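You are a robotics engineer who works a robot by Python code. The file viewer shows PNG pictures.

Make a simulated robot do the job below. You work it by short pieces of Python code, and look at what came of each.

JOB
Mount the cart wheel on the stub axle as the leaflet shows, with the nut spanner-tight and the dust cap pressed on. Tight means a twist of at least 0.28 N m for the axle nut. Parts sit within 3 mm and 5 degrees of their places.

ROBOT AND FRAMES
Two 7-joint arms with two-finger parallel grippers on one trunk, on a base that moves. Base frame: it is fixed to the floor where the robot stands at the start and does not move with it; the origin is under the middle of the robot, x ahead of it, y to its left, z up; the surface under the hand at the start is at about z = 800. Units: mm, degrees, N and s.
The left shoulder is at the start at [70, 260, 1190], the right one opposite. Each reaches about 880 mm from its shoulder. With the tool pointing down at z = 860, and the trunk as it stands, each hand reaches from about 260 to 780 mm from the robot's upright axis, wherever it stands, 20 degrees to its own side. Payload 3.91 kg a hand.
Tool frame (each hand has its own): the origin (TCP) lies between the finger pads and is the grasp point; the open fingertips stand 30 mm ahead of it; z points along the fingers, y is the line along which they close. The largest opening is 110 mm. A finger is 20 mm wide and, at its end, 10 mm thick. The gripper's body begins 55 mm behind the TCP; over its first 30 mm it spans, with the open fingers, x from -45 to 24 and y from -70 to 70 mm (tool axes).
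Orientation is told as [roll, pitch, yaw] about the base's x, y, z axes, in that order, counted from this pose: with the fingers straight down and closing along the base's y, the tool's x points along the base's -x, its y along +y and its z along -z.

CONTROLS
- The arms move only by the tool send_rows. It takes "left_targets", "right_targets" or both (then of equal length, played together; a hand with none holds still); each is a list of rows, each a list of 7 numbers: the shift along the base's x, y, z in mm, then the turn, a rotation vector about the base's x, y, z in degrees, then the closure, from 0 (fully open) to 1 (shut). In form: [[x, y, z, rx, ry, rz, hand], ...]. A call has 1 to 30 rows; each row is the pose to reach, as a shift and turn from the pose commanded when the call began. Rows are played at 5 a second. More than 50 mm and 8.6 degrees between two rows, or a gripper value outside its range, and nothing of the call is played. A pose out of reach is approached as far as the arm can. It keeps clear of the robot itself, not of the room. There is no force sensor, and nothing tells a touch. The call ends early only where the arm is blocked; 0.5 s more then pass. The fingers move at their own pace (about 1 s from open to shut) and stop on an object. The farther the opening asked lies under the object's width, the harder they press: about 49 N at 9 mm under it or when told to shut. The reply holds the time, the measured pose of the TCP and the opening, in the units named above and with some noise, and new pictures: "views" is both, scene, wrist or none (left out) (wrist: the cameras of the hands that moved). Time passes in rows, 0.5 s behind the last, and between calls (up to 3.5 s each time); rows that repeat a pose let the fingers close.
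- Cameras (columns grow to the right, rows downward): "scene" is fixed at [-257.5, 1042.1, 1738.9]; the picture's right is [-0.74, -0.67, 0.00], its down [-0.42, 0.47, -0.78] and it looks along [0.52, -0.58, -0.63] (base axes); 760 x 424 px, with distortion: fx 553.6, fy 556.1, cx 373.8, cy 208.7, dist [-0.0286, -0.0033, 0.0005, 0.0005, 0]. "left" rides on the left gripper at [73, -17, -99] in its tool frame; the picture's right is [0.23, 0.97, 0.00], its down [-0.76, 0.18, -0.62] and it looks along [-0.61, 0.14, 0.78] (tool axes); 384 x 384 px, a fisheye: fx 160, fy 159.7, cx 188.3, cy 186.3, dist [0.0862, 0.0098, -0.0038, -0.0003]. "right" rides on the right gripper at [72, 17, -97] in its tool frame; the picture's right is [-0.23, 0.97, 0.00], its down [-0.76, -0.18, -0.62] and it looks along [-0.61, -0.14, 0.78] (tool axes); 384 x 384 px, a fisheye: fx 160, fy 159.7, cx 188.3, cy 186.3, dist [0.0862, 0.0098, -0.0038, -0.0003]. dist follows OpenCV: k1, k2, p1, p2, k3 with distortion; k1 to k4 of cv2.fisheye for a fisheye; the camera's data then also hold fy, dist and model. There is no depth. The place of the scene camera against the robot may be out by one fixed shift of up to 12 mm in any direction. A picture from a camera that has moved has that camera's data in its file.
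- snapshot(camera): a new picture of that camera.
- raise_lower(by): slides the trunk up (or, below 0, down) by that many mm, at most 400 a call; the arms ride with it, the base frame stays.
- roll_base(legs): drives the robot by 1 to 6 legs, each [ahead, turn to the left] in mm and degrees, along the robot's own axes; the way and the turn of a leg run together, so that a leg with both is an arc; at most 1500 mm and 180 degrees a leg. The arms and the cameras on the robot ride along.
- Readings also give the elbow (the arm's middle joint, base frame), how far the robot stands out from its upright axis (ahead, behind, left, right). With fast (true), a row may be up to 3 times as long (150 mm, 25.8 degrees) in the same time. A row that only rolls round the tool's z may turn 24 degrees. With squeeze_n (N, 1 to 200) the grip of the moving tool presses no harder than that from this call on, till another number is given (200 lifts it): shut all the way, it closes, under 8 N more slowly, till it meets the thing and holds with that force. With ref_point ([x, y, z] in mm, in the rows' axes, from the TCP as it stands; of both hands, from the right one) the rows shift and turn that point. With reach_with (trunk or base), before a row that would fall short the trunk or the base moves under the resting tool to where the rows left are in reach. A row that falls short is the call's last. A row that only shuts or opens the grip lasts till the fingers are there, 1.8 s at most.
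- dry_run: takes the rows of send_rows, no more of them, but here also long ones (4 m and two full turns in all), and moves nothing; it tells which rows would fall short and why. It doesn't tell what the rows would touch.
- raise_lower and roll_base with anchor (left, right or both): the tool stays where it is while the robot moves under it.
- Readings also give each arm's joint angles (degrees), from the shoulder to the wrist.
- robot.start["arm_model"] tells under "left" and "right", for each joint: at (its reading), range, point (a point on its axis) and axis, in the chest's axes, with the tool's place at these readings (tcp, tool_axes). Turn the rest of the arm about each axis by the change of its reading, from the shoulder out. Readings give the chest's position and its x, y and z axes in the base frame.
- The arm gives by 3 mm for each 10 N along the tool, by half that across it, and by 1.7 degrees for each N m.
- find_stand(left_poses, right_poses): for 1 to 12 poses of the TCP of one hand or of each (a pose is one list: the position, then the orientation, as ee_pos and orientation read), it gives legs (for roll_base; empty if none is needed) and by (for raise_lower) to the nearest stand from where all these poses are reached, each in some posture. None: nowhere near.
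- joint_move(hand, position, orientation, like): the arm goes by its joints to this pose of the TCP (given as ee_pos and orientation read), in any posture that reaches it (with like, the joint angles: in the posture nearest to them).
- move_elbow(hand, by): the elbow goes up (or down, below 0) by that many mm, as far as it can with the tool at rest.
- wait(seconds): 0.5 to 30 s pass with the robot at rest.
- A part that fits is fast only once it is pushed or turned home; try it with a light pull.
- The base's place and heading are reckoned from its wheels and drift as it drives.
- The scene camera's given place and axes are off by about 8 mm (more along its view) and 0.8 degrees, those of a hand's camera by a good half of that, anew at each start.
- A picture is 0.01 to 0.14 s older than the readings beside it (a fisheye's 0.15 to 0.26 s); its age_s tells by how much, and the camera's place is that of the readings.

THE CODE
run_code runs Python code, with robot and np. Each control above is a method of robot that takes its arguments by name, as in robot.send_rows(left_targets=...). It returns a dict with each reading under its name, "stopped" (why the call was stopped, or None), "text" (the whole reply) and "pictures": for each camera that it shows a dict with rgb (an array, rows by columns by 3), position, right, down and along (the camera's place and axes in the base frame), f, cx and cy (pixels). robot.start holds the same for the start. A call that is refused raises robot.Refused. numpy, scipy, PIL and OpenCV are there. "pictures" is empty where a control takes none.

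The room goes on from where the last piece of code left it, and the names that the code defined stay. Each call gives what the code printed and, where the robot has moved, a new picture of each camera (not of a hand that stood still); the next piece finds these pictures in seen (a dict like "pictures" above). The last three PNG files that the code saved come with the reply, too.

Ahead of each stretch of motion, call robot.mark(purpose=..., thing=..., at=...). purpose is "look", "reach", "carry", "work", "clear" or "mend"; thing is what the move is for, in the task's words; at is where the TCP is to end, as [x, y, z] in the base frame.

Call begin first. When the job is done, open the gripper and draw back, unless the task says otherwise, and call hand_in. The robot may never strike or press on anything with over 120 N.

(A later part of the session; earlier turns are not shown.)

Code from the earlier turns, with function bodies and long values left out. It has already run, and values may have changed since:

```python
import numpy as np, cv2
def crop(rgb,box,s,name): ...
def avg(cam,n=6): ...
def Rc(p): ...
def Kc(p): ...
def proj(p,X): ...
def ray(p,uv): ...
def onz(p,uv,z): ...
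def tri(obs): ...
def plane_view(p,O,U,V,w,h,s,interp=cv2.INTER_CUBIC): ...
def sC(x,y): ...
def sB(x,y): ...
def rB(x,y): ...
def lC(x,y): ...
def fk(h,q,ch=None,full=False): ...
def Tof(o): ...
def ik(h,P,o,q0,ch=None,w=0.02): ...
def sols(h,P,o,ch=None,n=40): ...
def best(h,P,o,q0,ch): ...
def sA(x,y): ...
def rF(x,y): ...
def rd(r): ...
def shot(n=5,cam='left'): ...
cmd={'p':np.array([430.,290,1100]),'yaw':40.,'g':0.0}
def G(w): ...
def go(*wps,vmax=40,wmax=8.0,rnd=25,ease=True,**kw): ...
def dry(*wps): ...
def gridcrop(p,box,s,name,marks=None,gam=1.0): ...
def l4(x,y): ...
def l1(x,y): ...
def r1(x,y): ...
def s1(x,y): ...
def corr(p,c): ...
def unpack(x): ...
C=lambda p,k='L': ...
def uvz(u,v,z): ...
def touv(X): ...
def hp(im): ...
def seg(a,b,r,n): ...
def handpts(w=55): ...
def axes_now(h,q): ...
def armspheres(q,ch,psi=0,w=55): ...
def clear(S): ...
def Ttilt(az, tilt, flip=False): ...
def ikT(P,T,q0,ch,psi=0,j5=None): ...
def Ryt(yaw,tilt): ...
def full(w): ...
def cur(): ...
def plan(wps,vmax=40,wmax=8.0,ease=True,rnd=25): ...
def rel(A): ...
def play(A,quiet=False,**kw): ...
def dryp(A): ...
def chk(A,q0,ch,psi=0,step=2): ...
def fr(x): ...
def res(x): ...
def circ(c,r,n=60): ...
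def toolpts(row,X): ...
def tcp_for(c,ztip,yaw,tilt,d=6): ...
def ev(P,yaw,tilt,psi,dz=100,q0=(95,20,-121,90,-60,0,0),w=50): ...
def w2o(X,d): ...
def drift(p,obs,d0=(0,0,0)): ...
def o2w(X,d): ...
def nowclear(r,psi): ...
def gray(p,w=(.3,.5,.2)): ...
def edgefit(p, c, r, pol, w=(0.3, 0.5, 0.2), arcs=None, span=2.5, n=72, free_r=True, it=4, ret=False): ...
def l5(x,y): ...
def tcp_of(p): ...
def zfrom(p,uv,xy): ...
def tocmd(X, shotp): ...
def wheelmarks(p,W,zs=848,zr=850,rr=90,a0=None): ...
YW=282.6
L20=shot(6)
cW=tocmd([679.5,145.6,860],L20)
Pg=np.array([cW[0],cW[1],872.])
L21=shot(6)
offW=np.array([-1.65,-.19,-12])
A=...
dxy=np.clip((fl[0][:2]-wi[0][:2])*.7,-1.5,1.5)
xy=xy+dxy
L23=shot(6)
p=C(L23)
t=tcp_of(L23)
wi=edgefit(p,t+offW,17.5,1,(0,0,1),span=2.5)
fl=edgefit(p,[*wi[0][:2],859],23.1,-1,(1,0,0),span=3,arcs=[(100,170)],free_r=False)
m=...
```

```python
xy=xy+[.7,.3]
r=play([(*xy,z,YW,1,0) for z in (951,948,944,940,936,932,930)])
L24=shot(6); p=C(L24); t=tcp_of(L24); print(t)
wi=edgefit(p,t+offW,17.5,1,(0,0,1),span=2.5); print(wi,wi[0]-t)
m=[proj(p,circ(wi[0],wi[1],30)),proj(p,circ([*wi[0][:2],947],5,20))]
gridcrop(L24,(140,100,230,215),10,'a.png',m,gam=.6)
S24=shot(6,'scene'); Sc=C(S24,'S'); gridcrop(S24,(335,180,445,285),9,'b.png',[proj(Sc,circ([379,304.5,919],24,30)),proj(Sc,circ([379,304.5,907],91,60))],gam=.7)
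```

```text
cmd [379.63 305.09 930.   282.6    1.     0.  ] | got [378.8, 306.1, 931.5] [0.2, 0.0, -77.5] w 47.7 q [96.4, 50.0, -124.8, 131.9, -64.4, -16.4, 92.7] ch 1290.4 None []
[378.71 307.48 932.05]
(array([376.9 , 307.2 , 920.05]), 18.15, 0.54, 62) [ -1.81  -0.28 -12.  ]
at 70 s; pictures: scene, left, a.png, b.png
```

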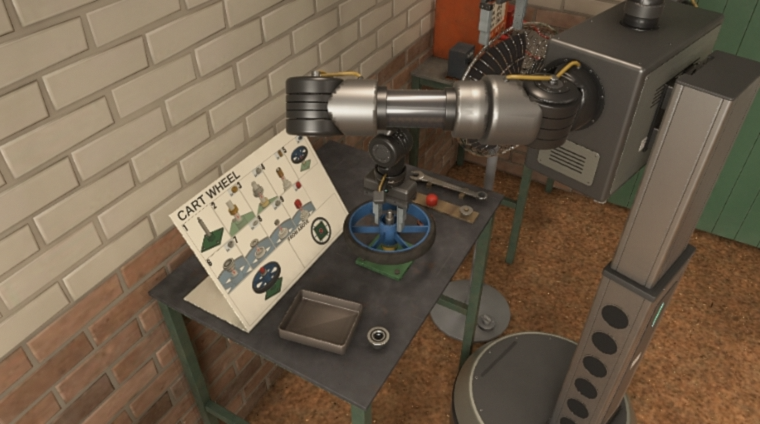

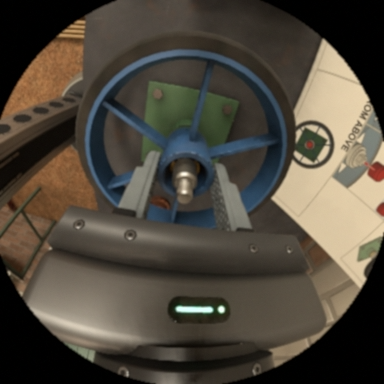

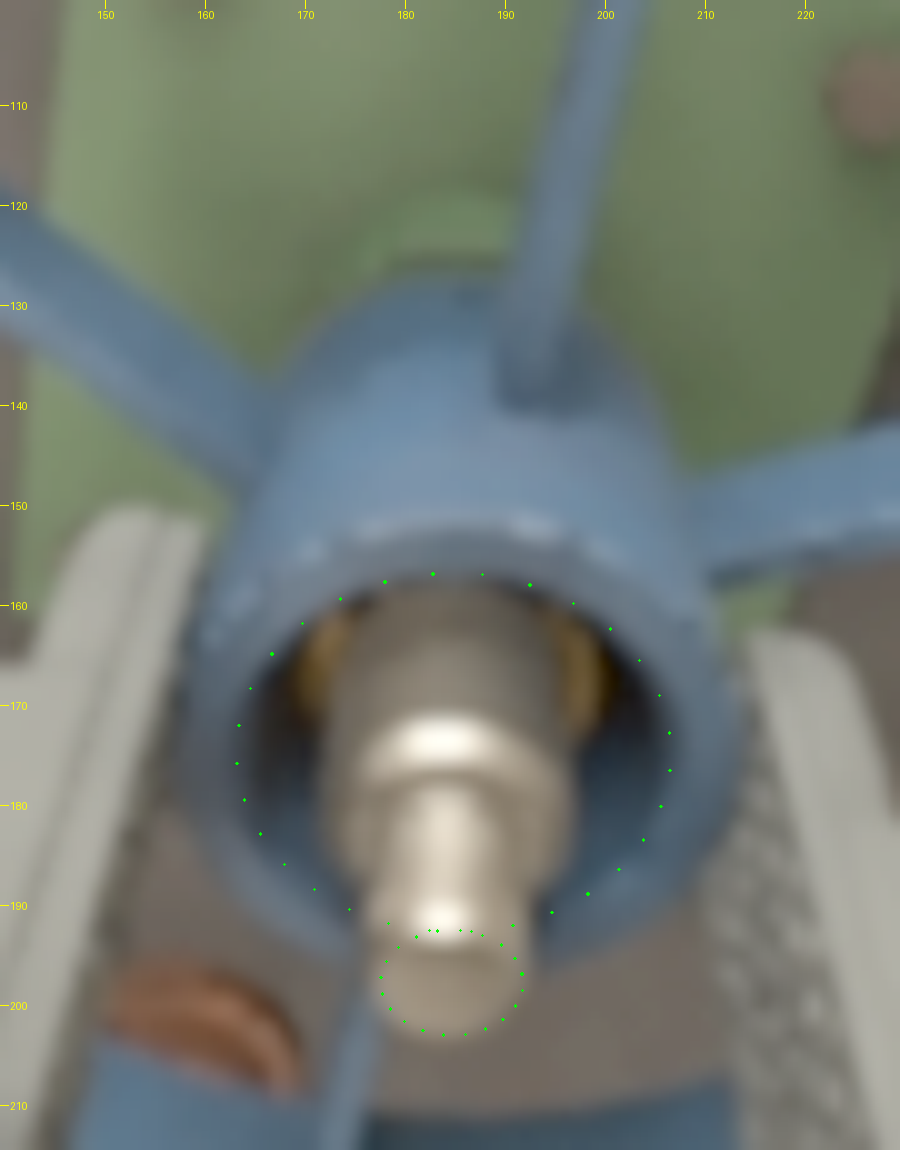

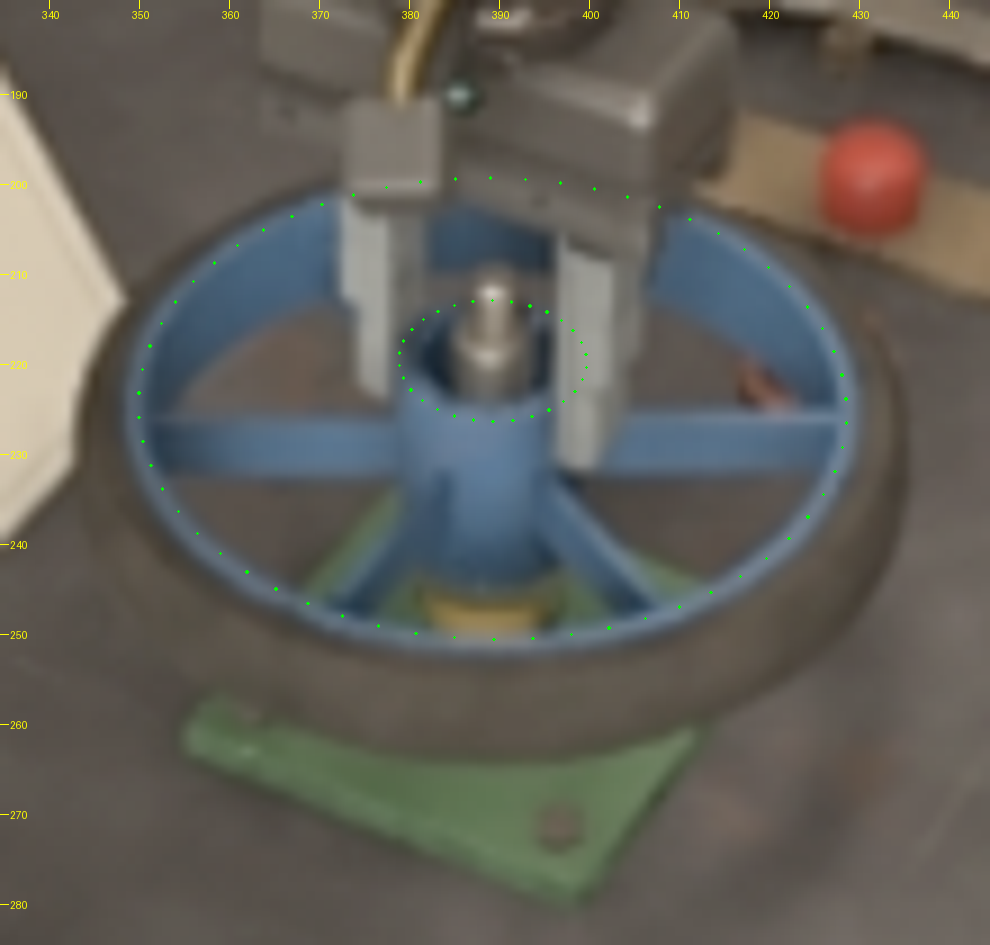

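```python
AXV=xy.copy()  # TCP over the axle, hand upright, yaw 282.6
here=cmd['p'].copy(); B=np.array([225.3,509.9])
cmd['g']=G(66); A=plan([(*xy,992,YW,G(66),0),(270,450,965,YW,G(68),0),(*B,905,YW,G(68),0),(*B,872,YW,G(68),0)],vmax=40,rnd=22); cmd['g']=1
ret=[np.r_[B,846,YW,.5,0],np.r_[B,880,YW,.5,0],np.r_[250,475,950,YW,.5,0],np.r_[310,400,1005,YW,.5,0],np.r_[xy,1010,YW,.5,0],np.r_[xy,950,YW,.5,0]]
print(dryp(np.vstack([A]+ret)))
chk(np.vstack([A]+ret),r['left_joint angles'],np.array([0,0,1290.]),-3.2,1)
```

```text
every row is in reach
[380. 305. 947. 283.   0.   0.] [  97.   51. -121.  133.  -68.  -14.   94.] 0.0 {'leaf': 147.0, 'strut': 193.0, 'wall': 345.0, 'wheel': 210.0}
[378. 307. 982. 283.   0.   0.] [ 104.   52. -123.  137.  -68.   -9.   97.] 0.0 {'leaf': 165.0, 'strut': 199.0, 'wall': 350.0, 'wheel': 225.0}
[357. 335. 986. 283.   0.   0.] [ 107.   58. -125.  140.  -70.  -10.   94.] 0.0 {'leaf': 180.0, 'strut': 215.0, 'wall': 375.0, 'wheel': 257.0}
[334. 366. 981. 283.   0.   0.] [ 107.   66. -126.  142.  -72.  -12.   88.] 0.0 {'leaf': 190.0, 'strut': 228.0, 'wall': 398.0, 'wheel': 289.0}
[311. 396. 975. 283.   0.   0.] [ 107.   74. -126.  143.  -74.  -13.   82.] 0.0 {'leaf': 201.0, 'strut': 243.0, 'wall': 413.0, 'wheel': 322.0}
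[288. 427. 969. 283.   0.   0.] [ 102.   84. -120.  143.  -78.  -13.   73.] 0.0 {'leaf': 211.0, 'strut': 257.0, 'wall': 429.0, 'wheel': 352.0}
[265. 456. 958. 283.   0.   0.] [ 17.  92. -39. 141. -74. -15.  63.] 0.0 {'leaf': 218.0, 'strut': 271.0, 'wall': 443.0, 'wheel': 379.0}
[247. 481. 934. 283.   0.   0.] [ -3. 101. -38. 136. -52. -19.  52.] 0.0 {'leaf': 217.0, 'strut': 282.0, 'wall': 456.0, 'wheel': 397.0}
[229. 504. 910. 283.   0.   0.] [  1. 102. -52. 131. -42. -20.  42.] 0.0 {'leaf': 217.0, 'strut': 294.0, 'wall': 472.0, 'wheel': 417.0}
[225. 510. 885. 283.   0.   0.] [  7.  99. -59. 128. -40. -21.  39.] 0.0 {'leaf': 212.0, 'strut': 297.0, 'wall': 475.0, 'wheel': 418.0}
[225. 510. 872. 283.   0.   0.] [  7.  97. -61. 126. -40. -22.  37.] 0.0 {'leaf': 209.0, 'strut': 298.0, 'wall': 475.0, 'wheel': 415.0}
[225. 510. 846. 283.   0.   0.] [  6.  93. -61. 123. -38. -23.  35.] 0.0 {'leaf': 207.0, 'strut': 301.0, 'wall': 476.0, 'wheel': 411.0}
[225. 510. 880. 283.   0.   0.] [  8.  98. -60. 127. -40. -22.  38.] 0.0 {'leaf': 217.0, 'strut': 297.0, 'wall': 475.0, 'wheel': 417.0}
[250. 475. 950. 283.   0.   0.] [-10. 105. -31. 138. -50. -18.  54.] 0.0 {'leaf': 229.0, 'strut': 281.0, 'wall': 455.0, 'wheel': 397.0}
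[ 310.  400. 1005.  283.    0.    0.] [-39. 126.   3. 144. -43. -12.  78.] 0.0 {'leaf': 221.0, 'strut': 249.0, 'wall': 414.0, 'wheel': 338.0}
[ 380.  305. 1010.  283.    0.    0.] [-57. 138.  33. 138. -50.  -6.  97.] 0.0 {'leaf': 183.0, 'strut': 207.0, 'wall': 355.0, 'wheel': 239.0}
[380. 305. 950. 283.   0.   0.] [-66. 141.  28. 133. -42. -14.  94.] 0.0 {'leaf': 153.0, 'strut': 193.0, 'wall': 330.0, 'wheel': 215.0}
[380. 305. 950. 283.   0.   0.] [-66. 141.  28. 133. -42. -14.  94.] 0.0 {'leaf': 153.0, 'strut': 193.0, 'wall': 330.0, 'wheel': 215.0}
at 70 s; pictures: scene
```

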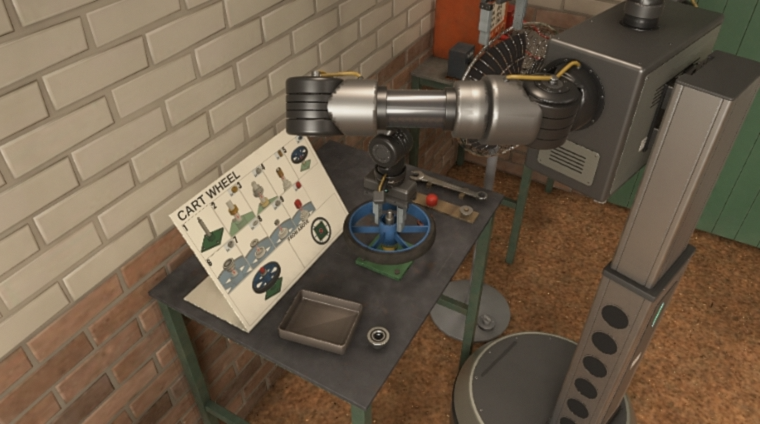

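```python
def trip(out,back_):
    rows=[np.r_[xy,992,YW,.5,0]]+[np.r_[p,YW,.5,0] for p in out]+[np.r_[B,872,YW,.5,0],np.r_[B,846,YW,.5,0],np.r_[B,880,YW,.5,0]]+[np.r_[p,YW,.5,0] for p in back_]+[np.r_[xy,1005,YW,.5,0],np.r_[xy,950,YW,.5,0],np.r_[xy,995,YW,.5,0],np.r_[350,120,940,YW,.5,0],np.r_[335,48,880,YW,.5,0]]
    return dryp(rows)
print(trip([(270,450,965),(*B,905)],[(250,475,950),(310,400,1005)]))
print(trip([(330,430,960),(*B,890)],[(300,490,900),(370,420,1000)]))
print(trip([(330,430,960),(*B,890)],[(340,500,900),(400,440,1000)]))
```

```text
left hand would fall short: row 8 (row 8: joint 3, 4 at its end (1 is at the shoulder); short by 49.0 mm and 0.0 degrees; another posture of the arm reaches the last pose; with reach_with the robot looks for a place from which the rows are in reach)
every row is in reach
every row is in reach
at 70 s; pictures: scene
```

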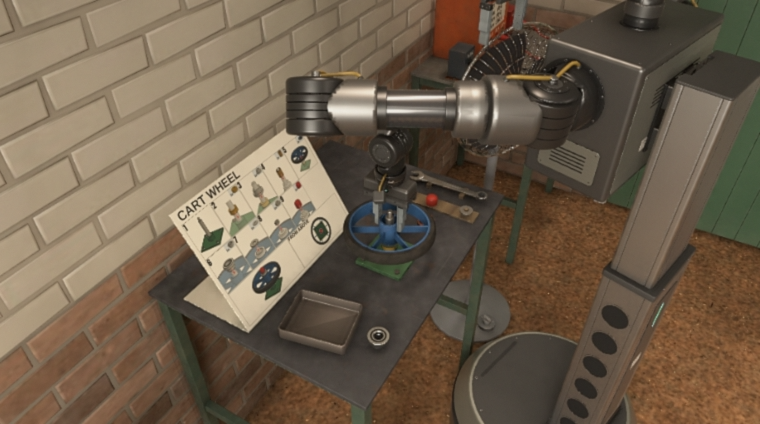

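```python
cmd['g']=G(66); A=plan([(*xy,990,YW,G(66),0),(332,432,962,YW,G(68),0),(*B,892,YW,G(68),0),(*B,870,YW,G(68),0)],vmax=38,rnd=20); cmd['g']=1
ret=[np.r_[p,YW,.5,0] for p in [(*B,846),(*B,875),(305,492,915),(358,440,992),(*xy,1005),(*xy,950),(*xy,995),(350,120,940),(335,48,880)]]
t=dryp(np.vstack([A]+ret)); print(len(A),t)
if 'every row' in t:
    robot.mark(purpose='clear',thing='the wheel',at=[float(xy[0]),float(xy[1]),990])
    play([(*here,YW,G(66),0)],quiet=True)
    robot.mark(purpose='reach',thing='the outer bearing',at=[225.3,509.9,846])
    r=play(A)
    L25=shot(6); p=C(L25); t=tcp_of(L25); print(t)
    bo=edgefit(p,[*B,824.5],23.2,-1,span=3,arcs=[(150,420)]); print(bo)
    gridcrop(L25,(145,120,225,200),12,'a.png',[proj(p,circ(bo[0],bo[1],30)),proj(p,circ(bo[0]-[0,0,9],bo[1],30)),proj(p,circ(bo[0],10.5,30))],gam=.7)
    S25=shot(6,'scene'); Sc=C(S25,'S'); gridcrop(S25,(335,180,445,285),9,'b.png',[proj(Sc,circ([379,304.5,919],24,30)),proj(Sc,circ([379,304.5,907],91,60))],gam=.7)
```

```text
12 every row is in reach
cmd [225.3  509.9  870.   282.6    0.38   0.  ] | got [222.4, 511.4, 869.4] [0.5, 0.2, -77.6] w 67.7 q [82.8, 98.0, -125.7, 126.4, -52.5, -23.3, 35.7] ch 1286.5 None []
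[222.99 511.42 869.49]
(array([222.04, 513.51, 824.5 ]), 22.83, 0.22, 54)
at 75 s; pictures: scene, left, a.png, b.png
```

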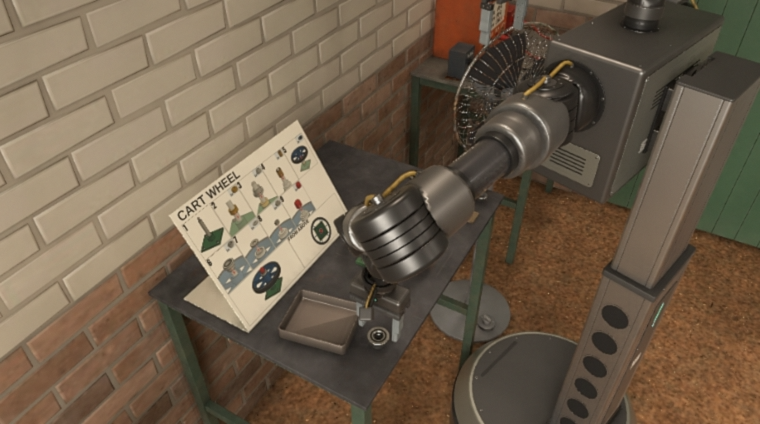

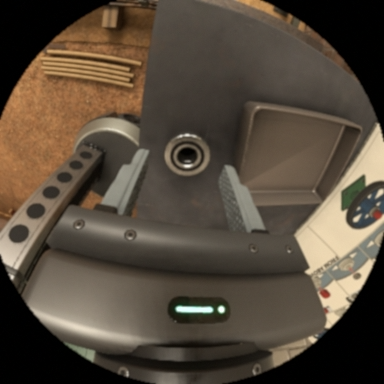

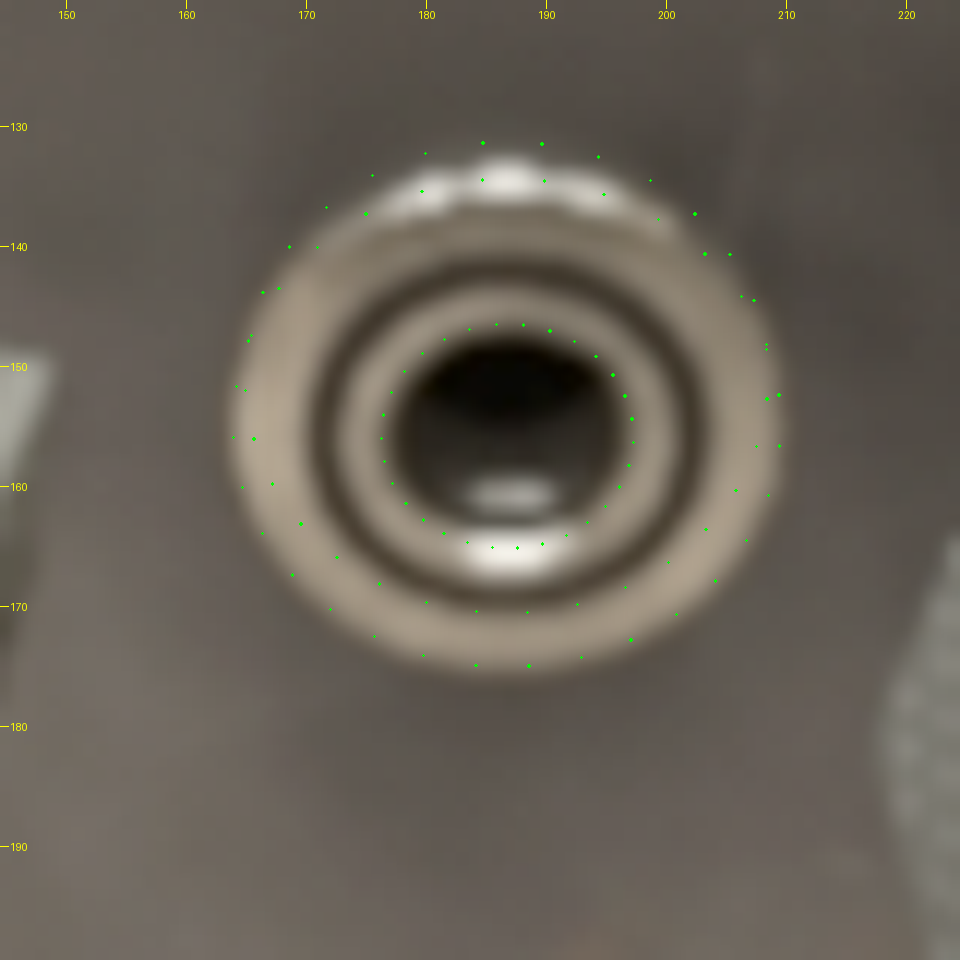

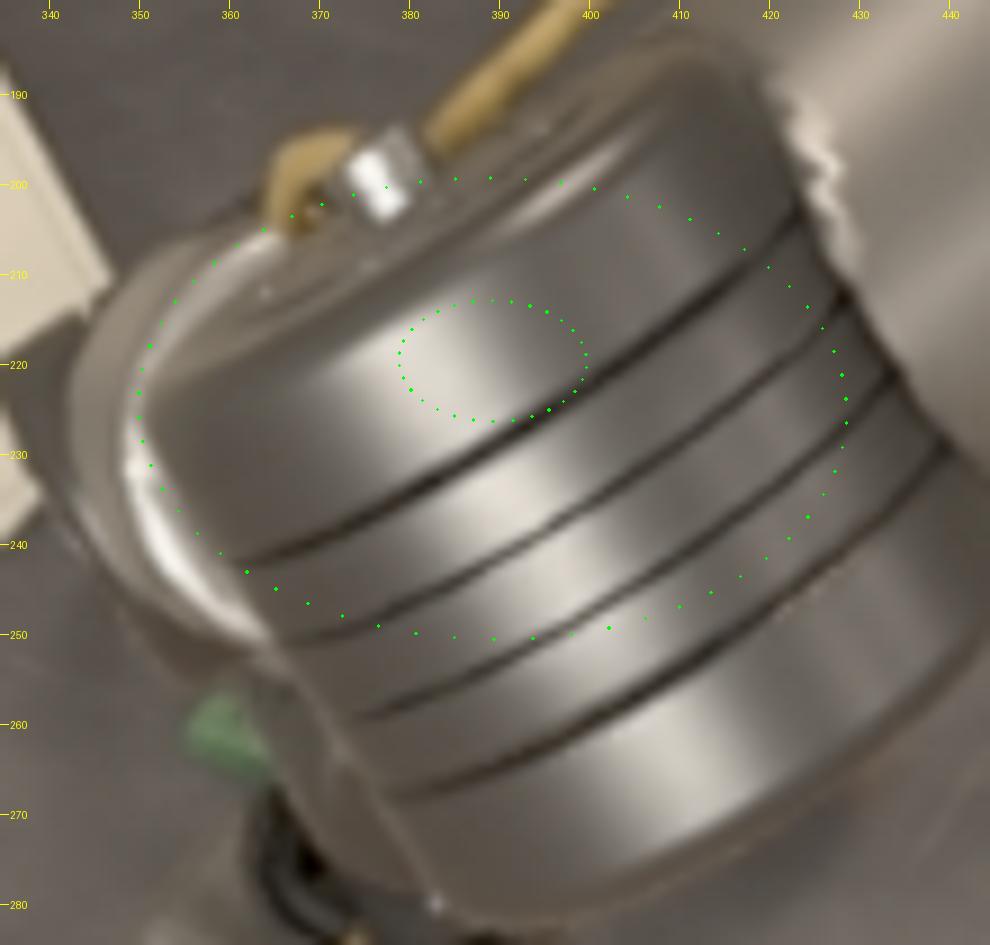

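```python
cB=tocmd(bo[0],L25); Pg=np.array([cB[0],cB[1],845.5]); print(Pg)
A=plan([(*Pg,YW,G(62),0)],vmax=14)
r=play(np.vstack([A,np.r_[Pg,YW,1,0]]),squeeze_n=30)
L26=shot(6); p=C(L26); t=tcp_of(L26); print(t)
def ringfit(p,c,r0,w=(.3,.5,.2),arcs=None):
    a=edgefit(p,c,r0-1,-1,w,span=1.2,arcs=arcs); b=edgefit(p,a[0],r0+1,1,w,span=1.2,arcs=arcs); return (a[0]+b[0])/2,round((a[1]+b[1])/2,2),a[2],b[2]
p25=C(L25); print('hover',ringfit(p25,bo[0],15.2),tcp_of(L25))
for dz in (-23,-21,-19):
    g_=ringfit(p,t+[-1.5-(dz+21)*.28,0+(dz+21)*.6,dz],15.2); print(dz,g_,g_[0]-t)
gridcrop(L26,(145,130,225,205),12,'a.png',[proj(p,circ(g_[0],g_[1],30))],gam=.7)
```

```text
[225.67 512.29 845.5 ]
cmd [225.67 512.29 845.5  282.6    1.     0.  ] | got [223.8, 514.7, 846.0] [0.3, 0.1, -77.5] w 45.1 q [78.3, 94.4, -128.6, 122.4, -43.9, -23.8, 33.1] ch 1290.1 None []
[224.37 514.21 846.69]
hover (array([222.22, 513.24, 824.5 ]), 15.44, 0.1, 0.06) [222.99 511.42 869.49]
-23 (array([223.5 , 512.92, 823.69]), 15.56, 0.17, 0.07) [ -0.88  -1.29 -23.  ]
-21 (array([222.95, 514.08, 825.69]), 15.3, 0.17, 0.07) [ -1.42  -0.13 -21.  ]
-19 (array([222.43, 515.24, 827.69]), 15.04, 0.18, 0.07) [ -1.95   1.03 -19.  ]
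at 77 s; pictures: scene, left, a.png
```

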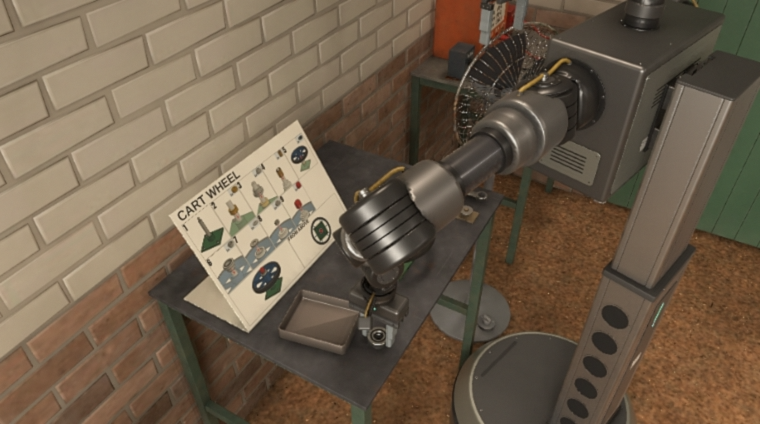

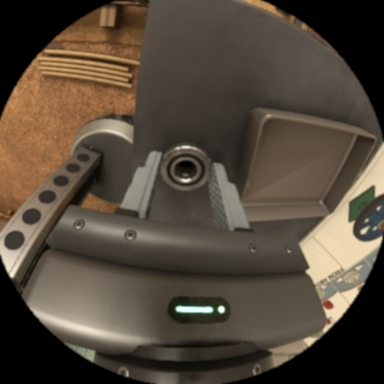

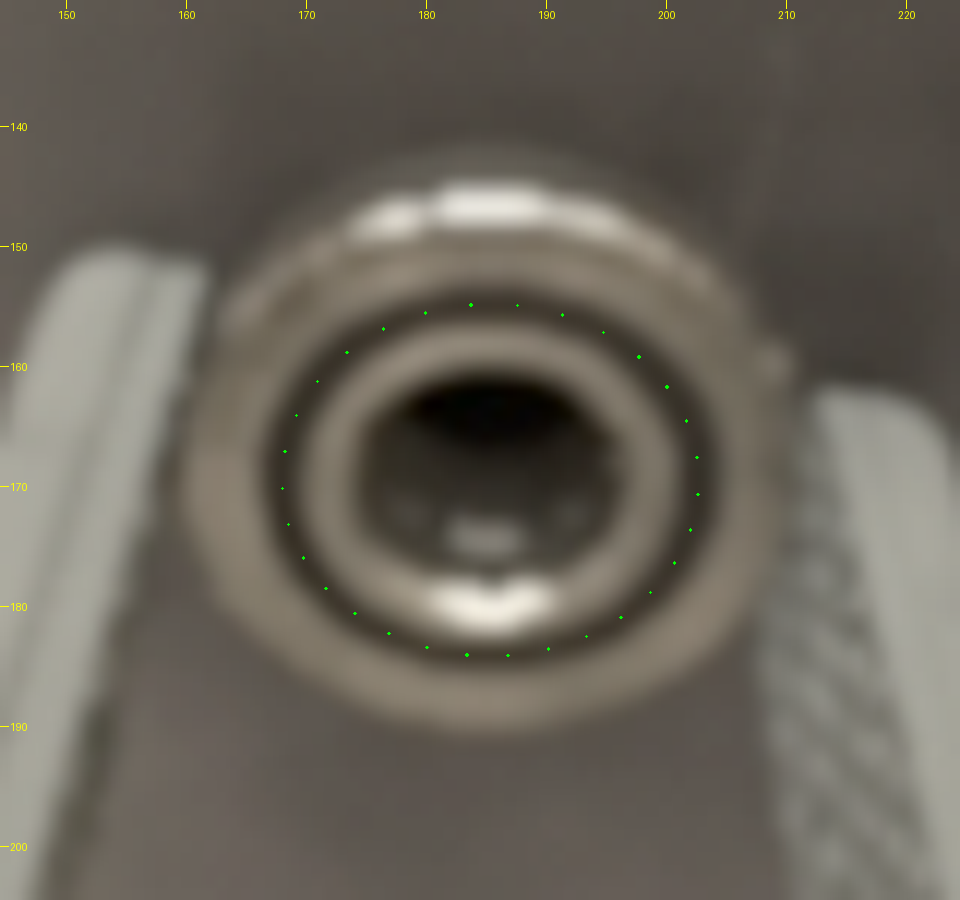

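```python
offB=np.array([-1.3,-.4,-21.5]); xy=np.array([377.7,305.0])-offB[:2]; h=cmd['p'].copy()
A=plan([(h[0]+2,h[1],875,YW,1,0),(305,492,917,YW,1,0),(358,438,995,YW,1,0),(*xy,1008,YW,1,0),(*xy,980,YW,1,0)],vmax=32,rnd=14)
t=dryp(np.vstack([A]+[np.r_[p,YW,.5,0] for p in [(*xy,950),(*xy,995),(350,120,940),(335,48,880)]])); print(len(A),t)
if 'every row' in t:
    robot.mark(purpose='carry',thing='the outer bearing into the hub',at=[float(xy[0]),float(xy[1]),950])
    r=play(A)
    L27=shot(6); p=C(L27); t=tcp_of(L27); print(t)
    g_=ringfit(p,t+offB,15.3); print(g_,g_[0]-t); c=g_[0]
    gridcrop(L27,(145,120,225,205),12,'a.png',[proj(p,circ(c,g_[1],30)),proj(p,circ([*c[:2],920],24,40)),proj(p,circ([*c[:2],947],5,20))],gam=.7)
    S27=shot(6,'scene'); Sc=C(S27,'S'); gridcrop(S27,(335,180,445,285),9,'b.png',[proj(Sc,circ([379,304.5,919],24,30)),proj(Sc,circ([379,304.5,907],91,60))],gam=.7)
```

```text
14 every row is in reach
cmd [379.  305.4 980.  282.6   1.    0. ] | got [377.7, 305.9, 979.7] [0.3, 0.1, -77.5] w 45.1 q [102.6, 51.6, -120.9, 136.9, -70.0, -9.9, 97.1] ch 1290.3 None []
[377.49 307.08 980.78]
(array([376.19, 306.55, 959.28]), 15.43, 0.14, 0.07) [ -1.29  -0.53 -21.5 ]
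at 80 s; pictures: scene, left, a.png, b.png
```

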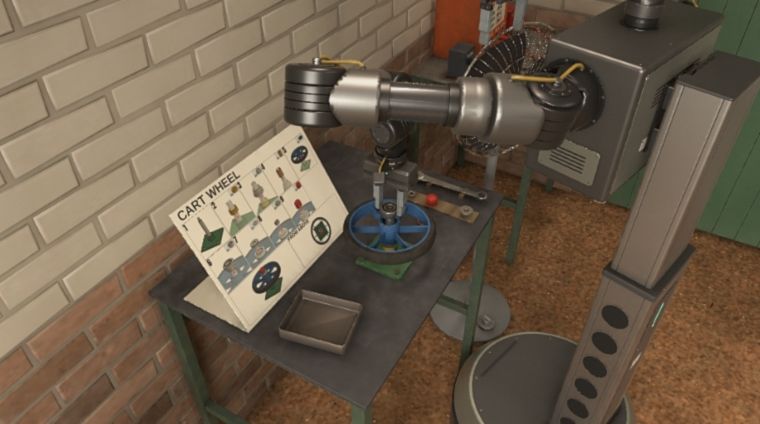

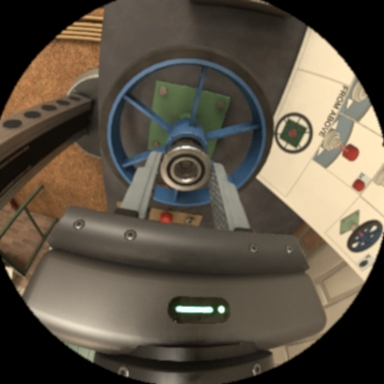

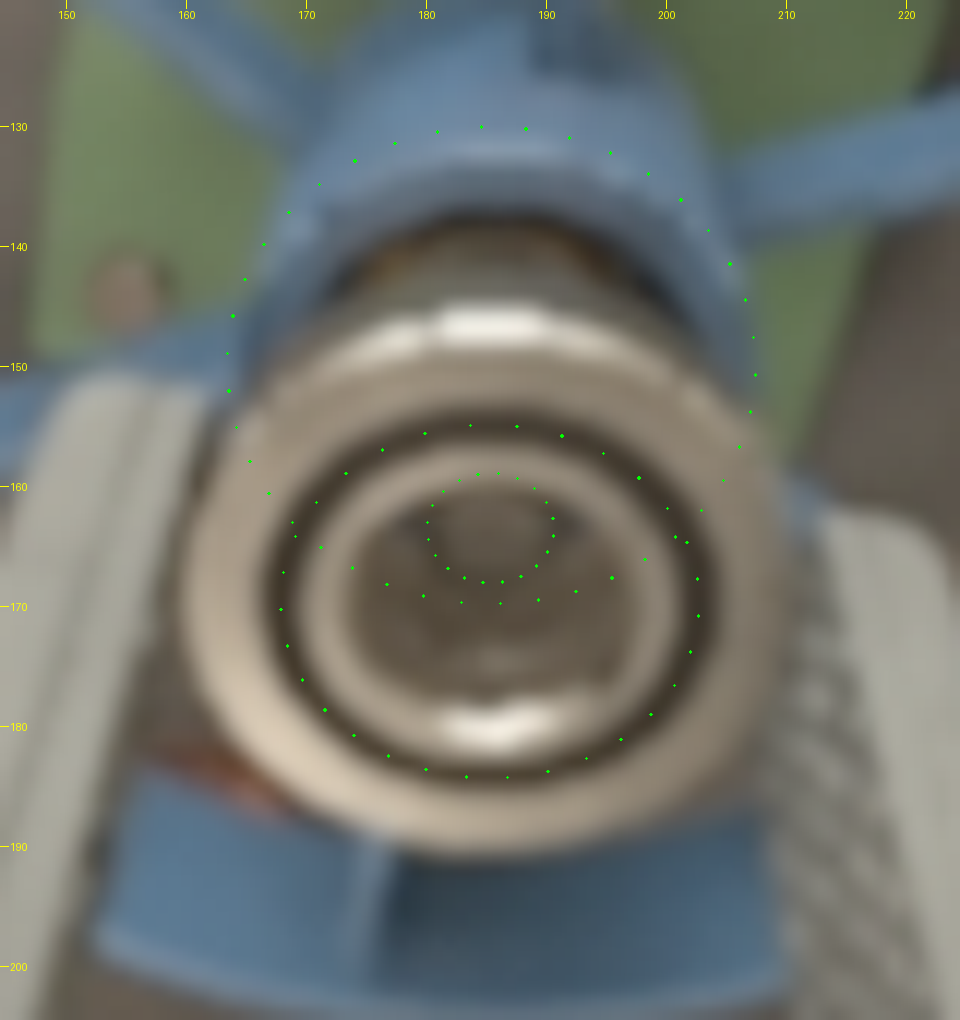

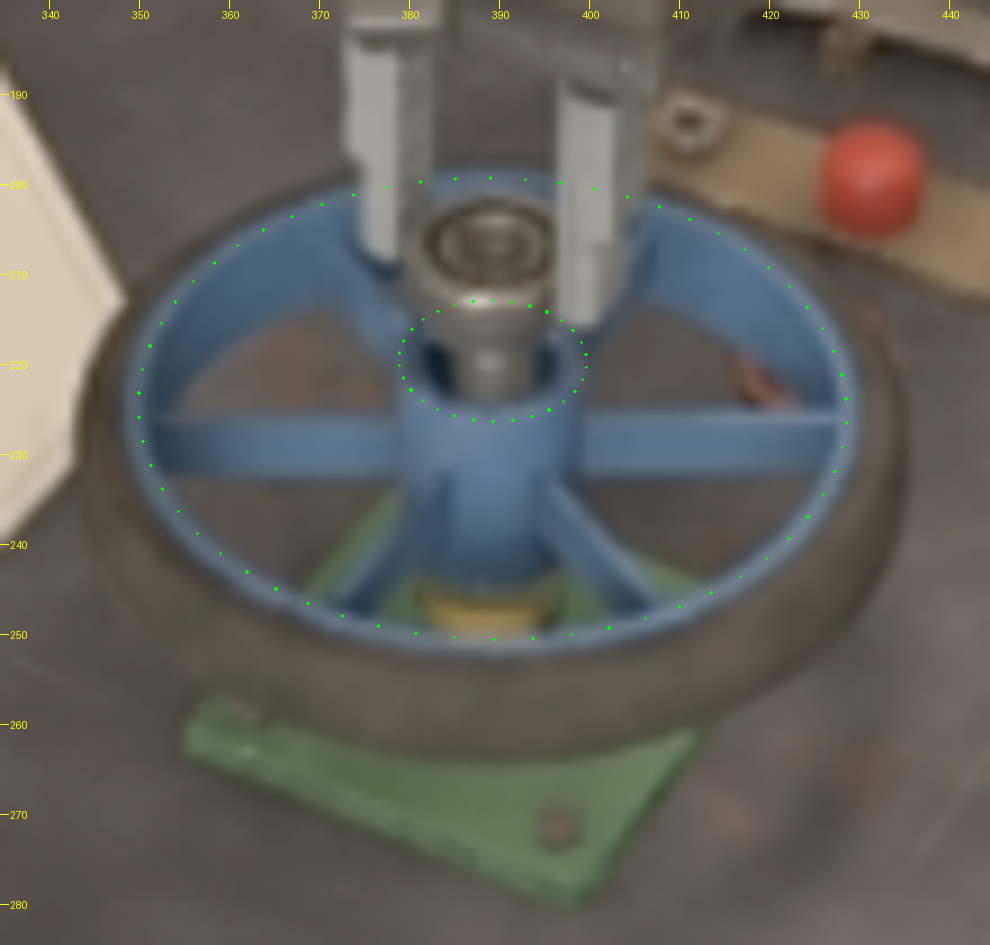

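```python
xy=xy+[.3,-.2]
r=play([(*xy,z,YW,1,0) for z in (977,973,969,965,961,957,953,950,949)])
L28=shot(6); p=C(L28); t=tcp_of(L28); print(t)
g_=ringfit(p,t+offB,15.3,arcs=[(-20,230)]); print(g_,g_[0]-t); c=g_[0]
gridcrop(L28,(145,120,225,205),12,'a.png',[proj(p,circ(c,g_[1],30)),proj(p,circ([*c[:2],920],24,40)),proj(p,circ([*c[:2],947],5,20))],gam=.7)
S28=shot(6,'scene'); Sc=C(S28,'S'); gridcrop(S28,(365,195,415,255),16,'b.png',[proj(Sc,circ([379,304.5,920],24,30)),proj(Sc,circ([379,304.5,929],23,30))],gam=.7)
```

```text
cmd [379.3 305.2 949.  282.6   1.    0. ] | got [379.5, 307.0, 951.5] [0.4, 0.1, -77.5] w 45.1 q [100.0, 50.8, -123.3, 134.6, -67.1, -13.1, 94.9] ch 1285.2 None []
[378.86 307.   951.88]
(array([377.68, 306.4 , 930.38]), 15.46, 0.06, 0.05) [ -1.18  -0.6  -21.5 ]
at 82 s; pictures: scene, left, a.png, b.png
```

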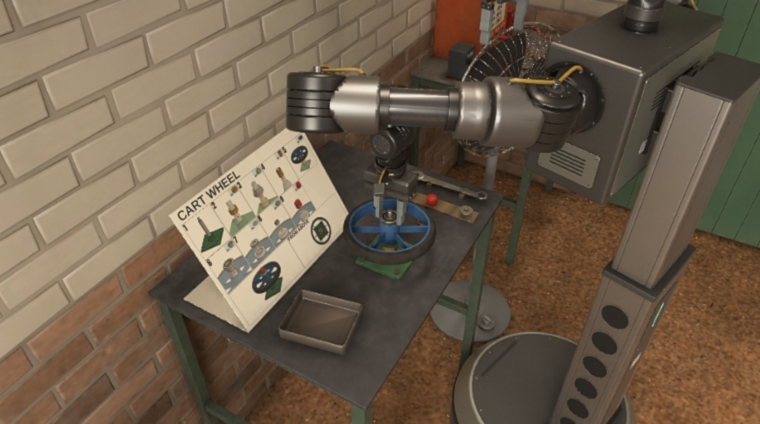

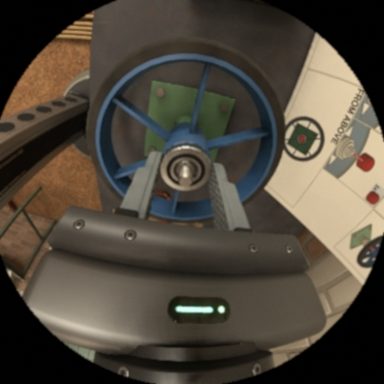

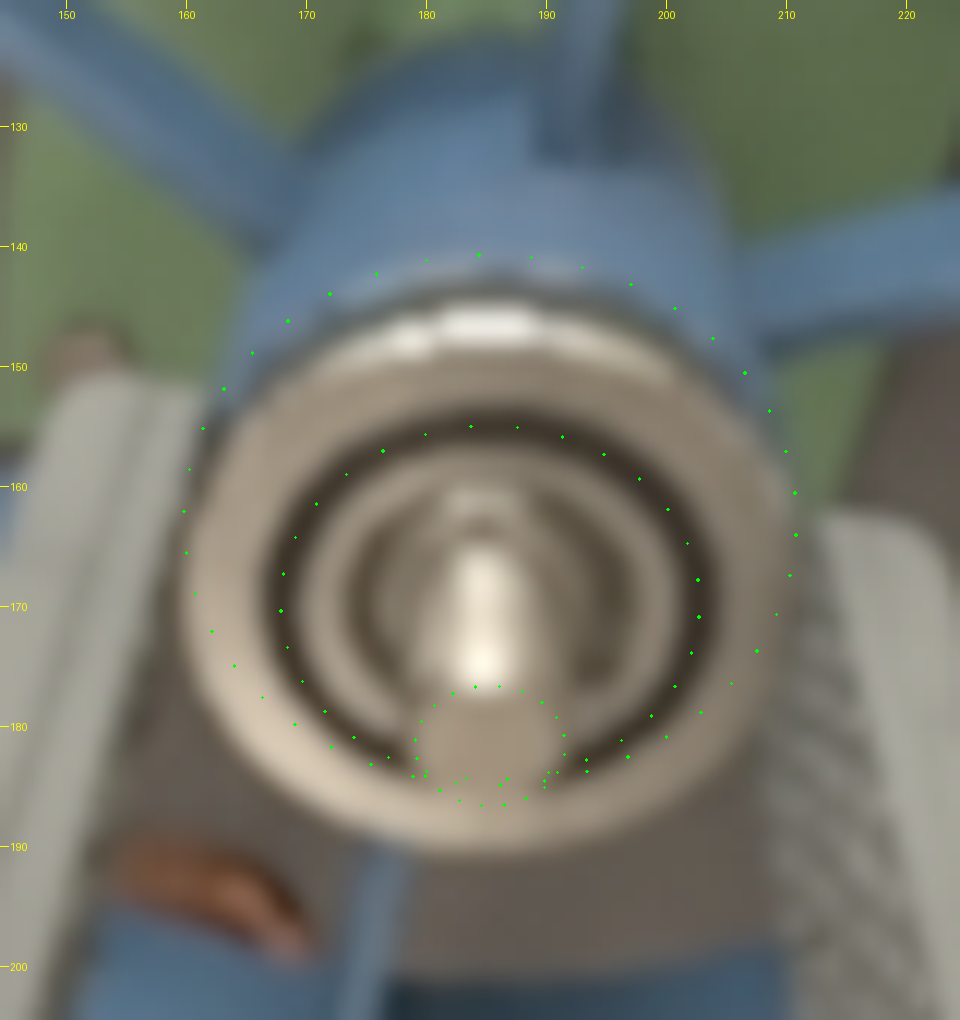

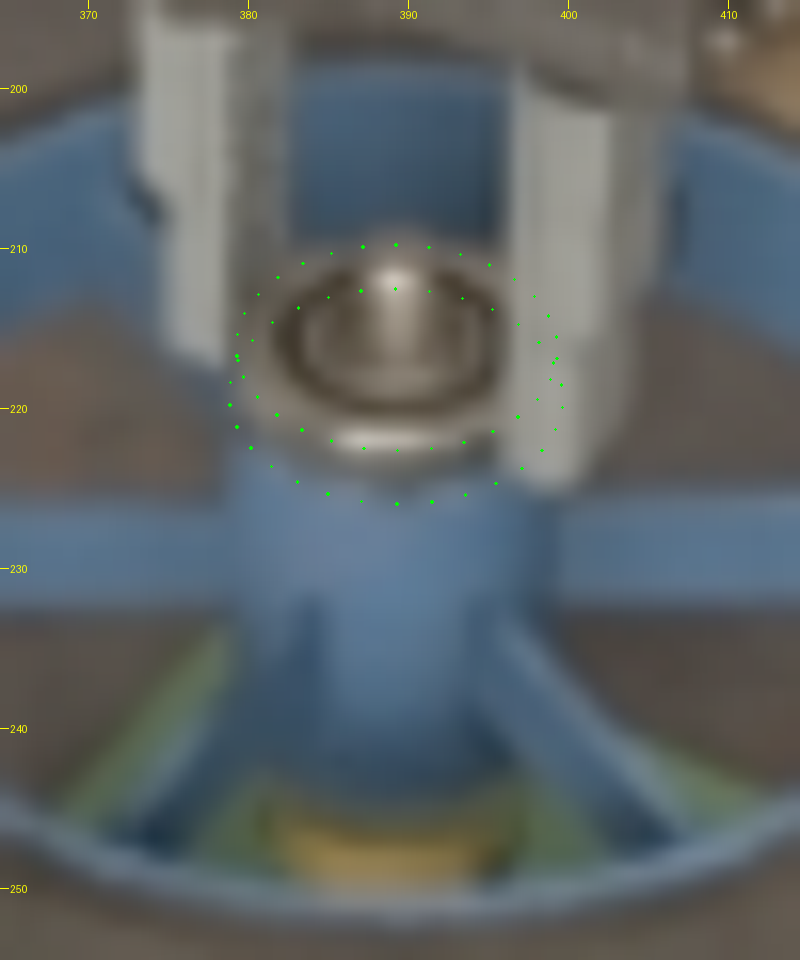

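```python
AXB=xy+np.array([-1.25,-.55]); print(AXB)
here=cmd['p'].copy(); Wz=np.array([335.3,48.3])
cmd['g']=G(60); A=plan([(*xy,990,YW,G(60),0),(352,140,965,YW,G(56),0),(*Wz,890,YW,G(54),0),(*Wz,866,YW,G(54),0)],vmax=40,rnd=20); cmd['g']=1
t=dryp(np.vstack([A]+[np.r_[p,YW,.5,0] for p in [(*Wz,842),(*Wz,880),(352,140,965),(*xy,995),(*xy,960)]])); print(len(A),t)
if 'every row' in t:
    robot.mark(purpose='clear',thing='the outer bearing',at=[float(xy[0]),float(xy[1]),990])
    play([(*here,YW,G(60),0)],quiet=True)
    robot.mark(purpose='reach',thing='the washer',at=[335.3,48.3,843])
    r=play(A)
    L29=shot(6); p=C(L29); t=tcp_of(L29); print(t)
    wa=edgefit(p,[*Wz,821.4],18,-1,(0,0,1),span=4,arcs=[(170,400)]); print(wa)
    gridcrop(L29,(150,120,220,190),14,'a.png',[proj(p,circ(wa[0],wa[1],30)),proj(p,circ(wa[0]-[0,0,5],wa[1],30)),proj(p,circ(wa[0],6.5,20))],gam=.8)
    S29=shot(6,'scene'); Sc=C(S29,'S'); gridcrop(S29,(365,195,415,255),16,'b.png',[proj(Sc,circ([379,304.5,929],23,30))],gam=.7)
    gridcrop(L29,(0,0,384,260),4,'c.png',gam=.8)
```

```text
[378.05 304.65]
11 every row is in reach
cmd [335.3   48.3  866.   282.6    0.51   0.  ] | got [334.3, 49.7, 866.2] [0.3, 0.0, -77.3] w 54.2 q [83.2, 2.3, -120.0, 119.0, -66.3, -20.3, 130.0] ch 1287.9 None []
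[332.98  50.7  867.06]
(array([330.84,  50.41, 821.4 ]), 17.82, 0.1, 46)
at 86 s; pictures: scene, left, a.png, b.png, c.png
```

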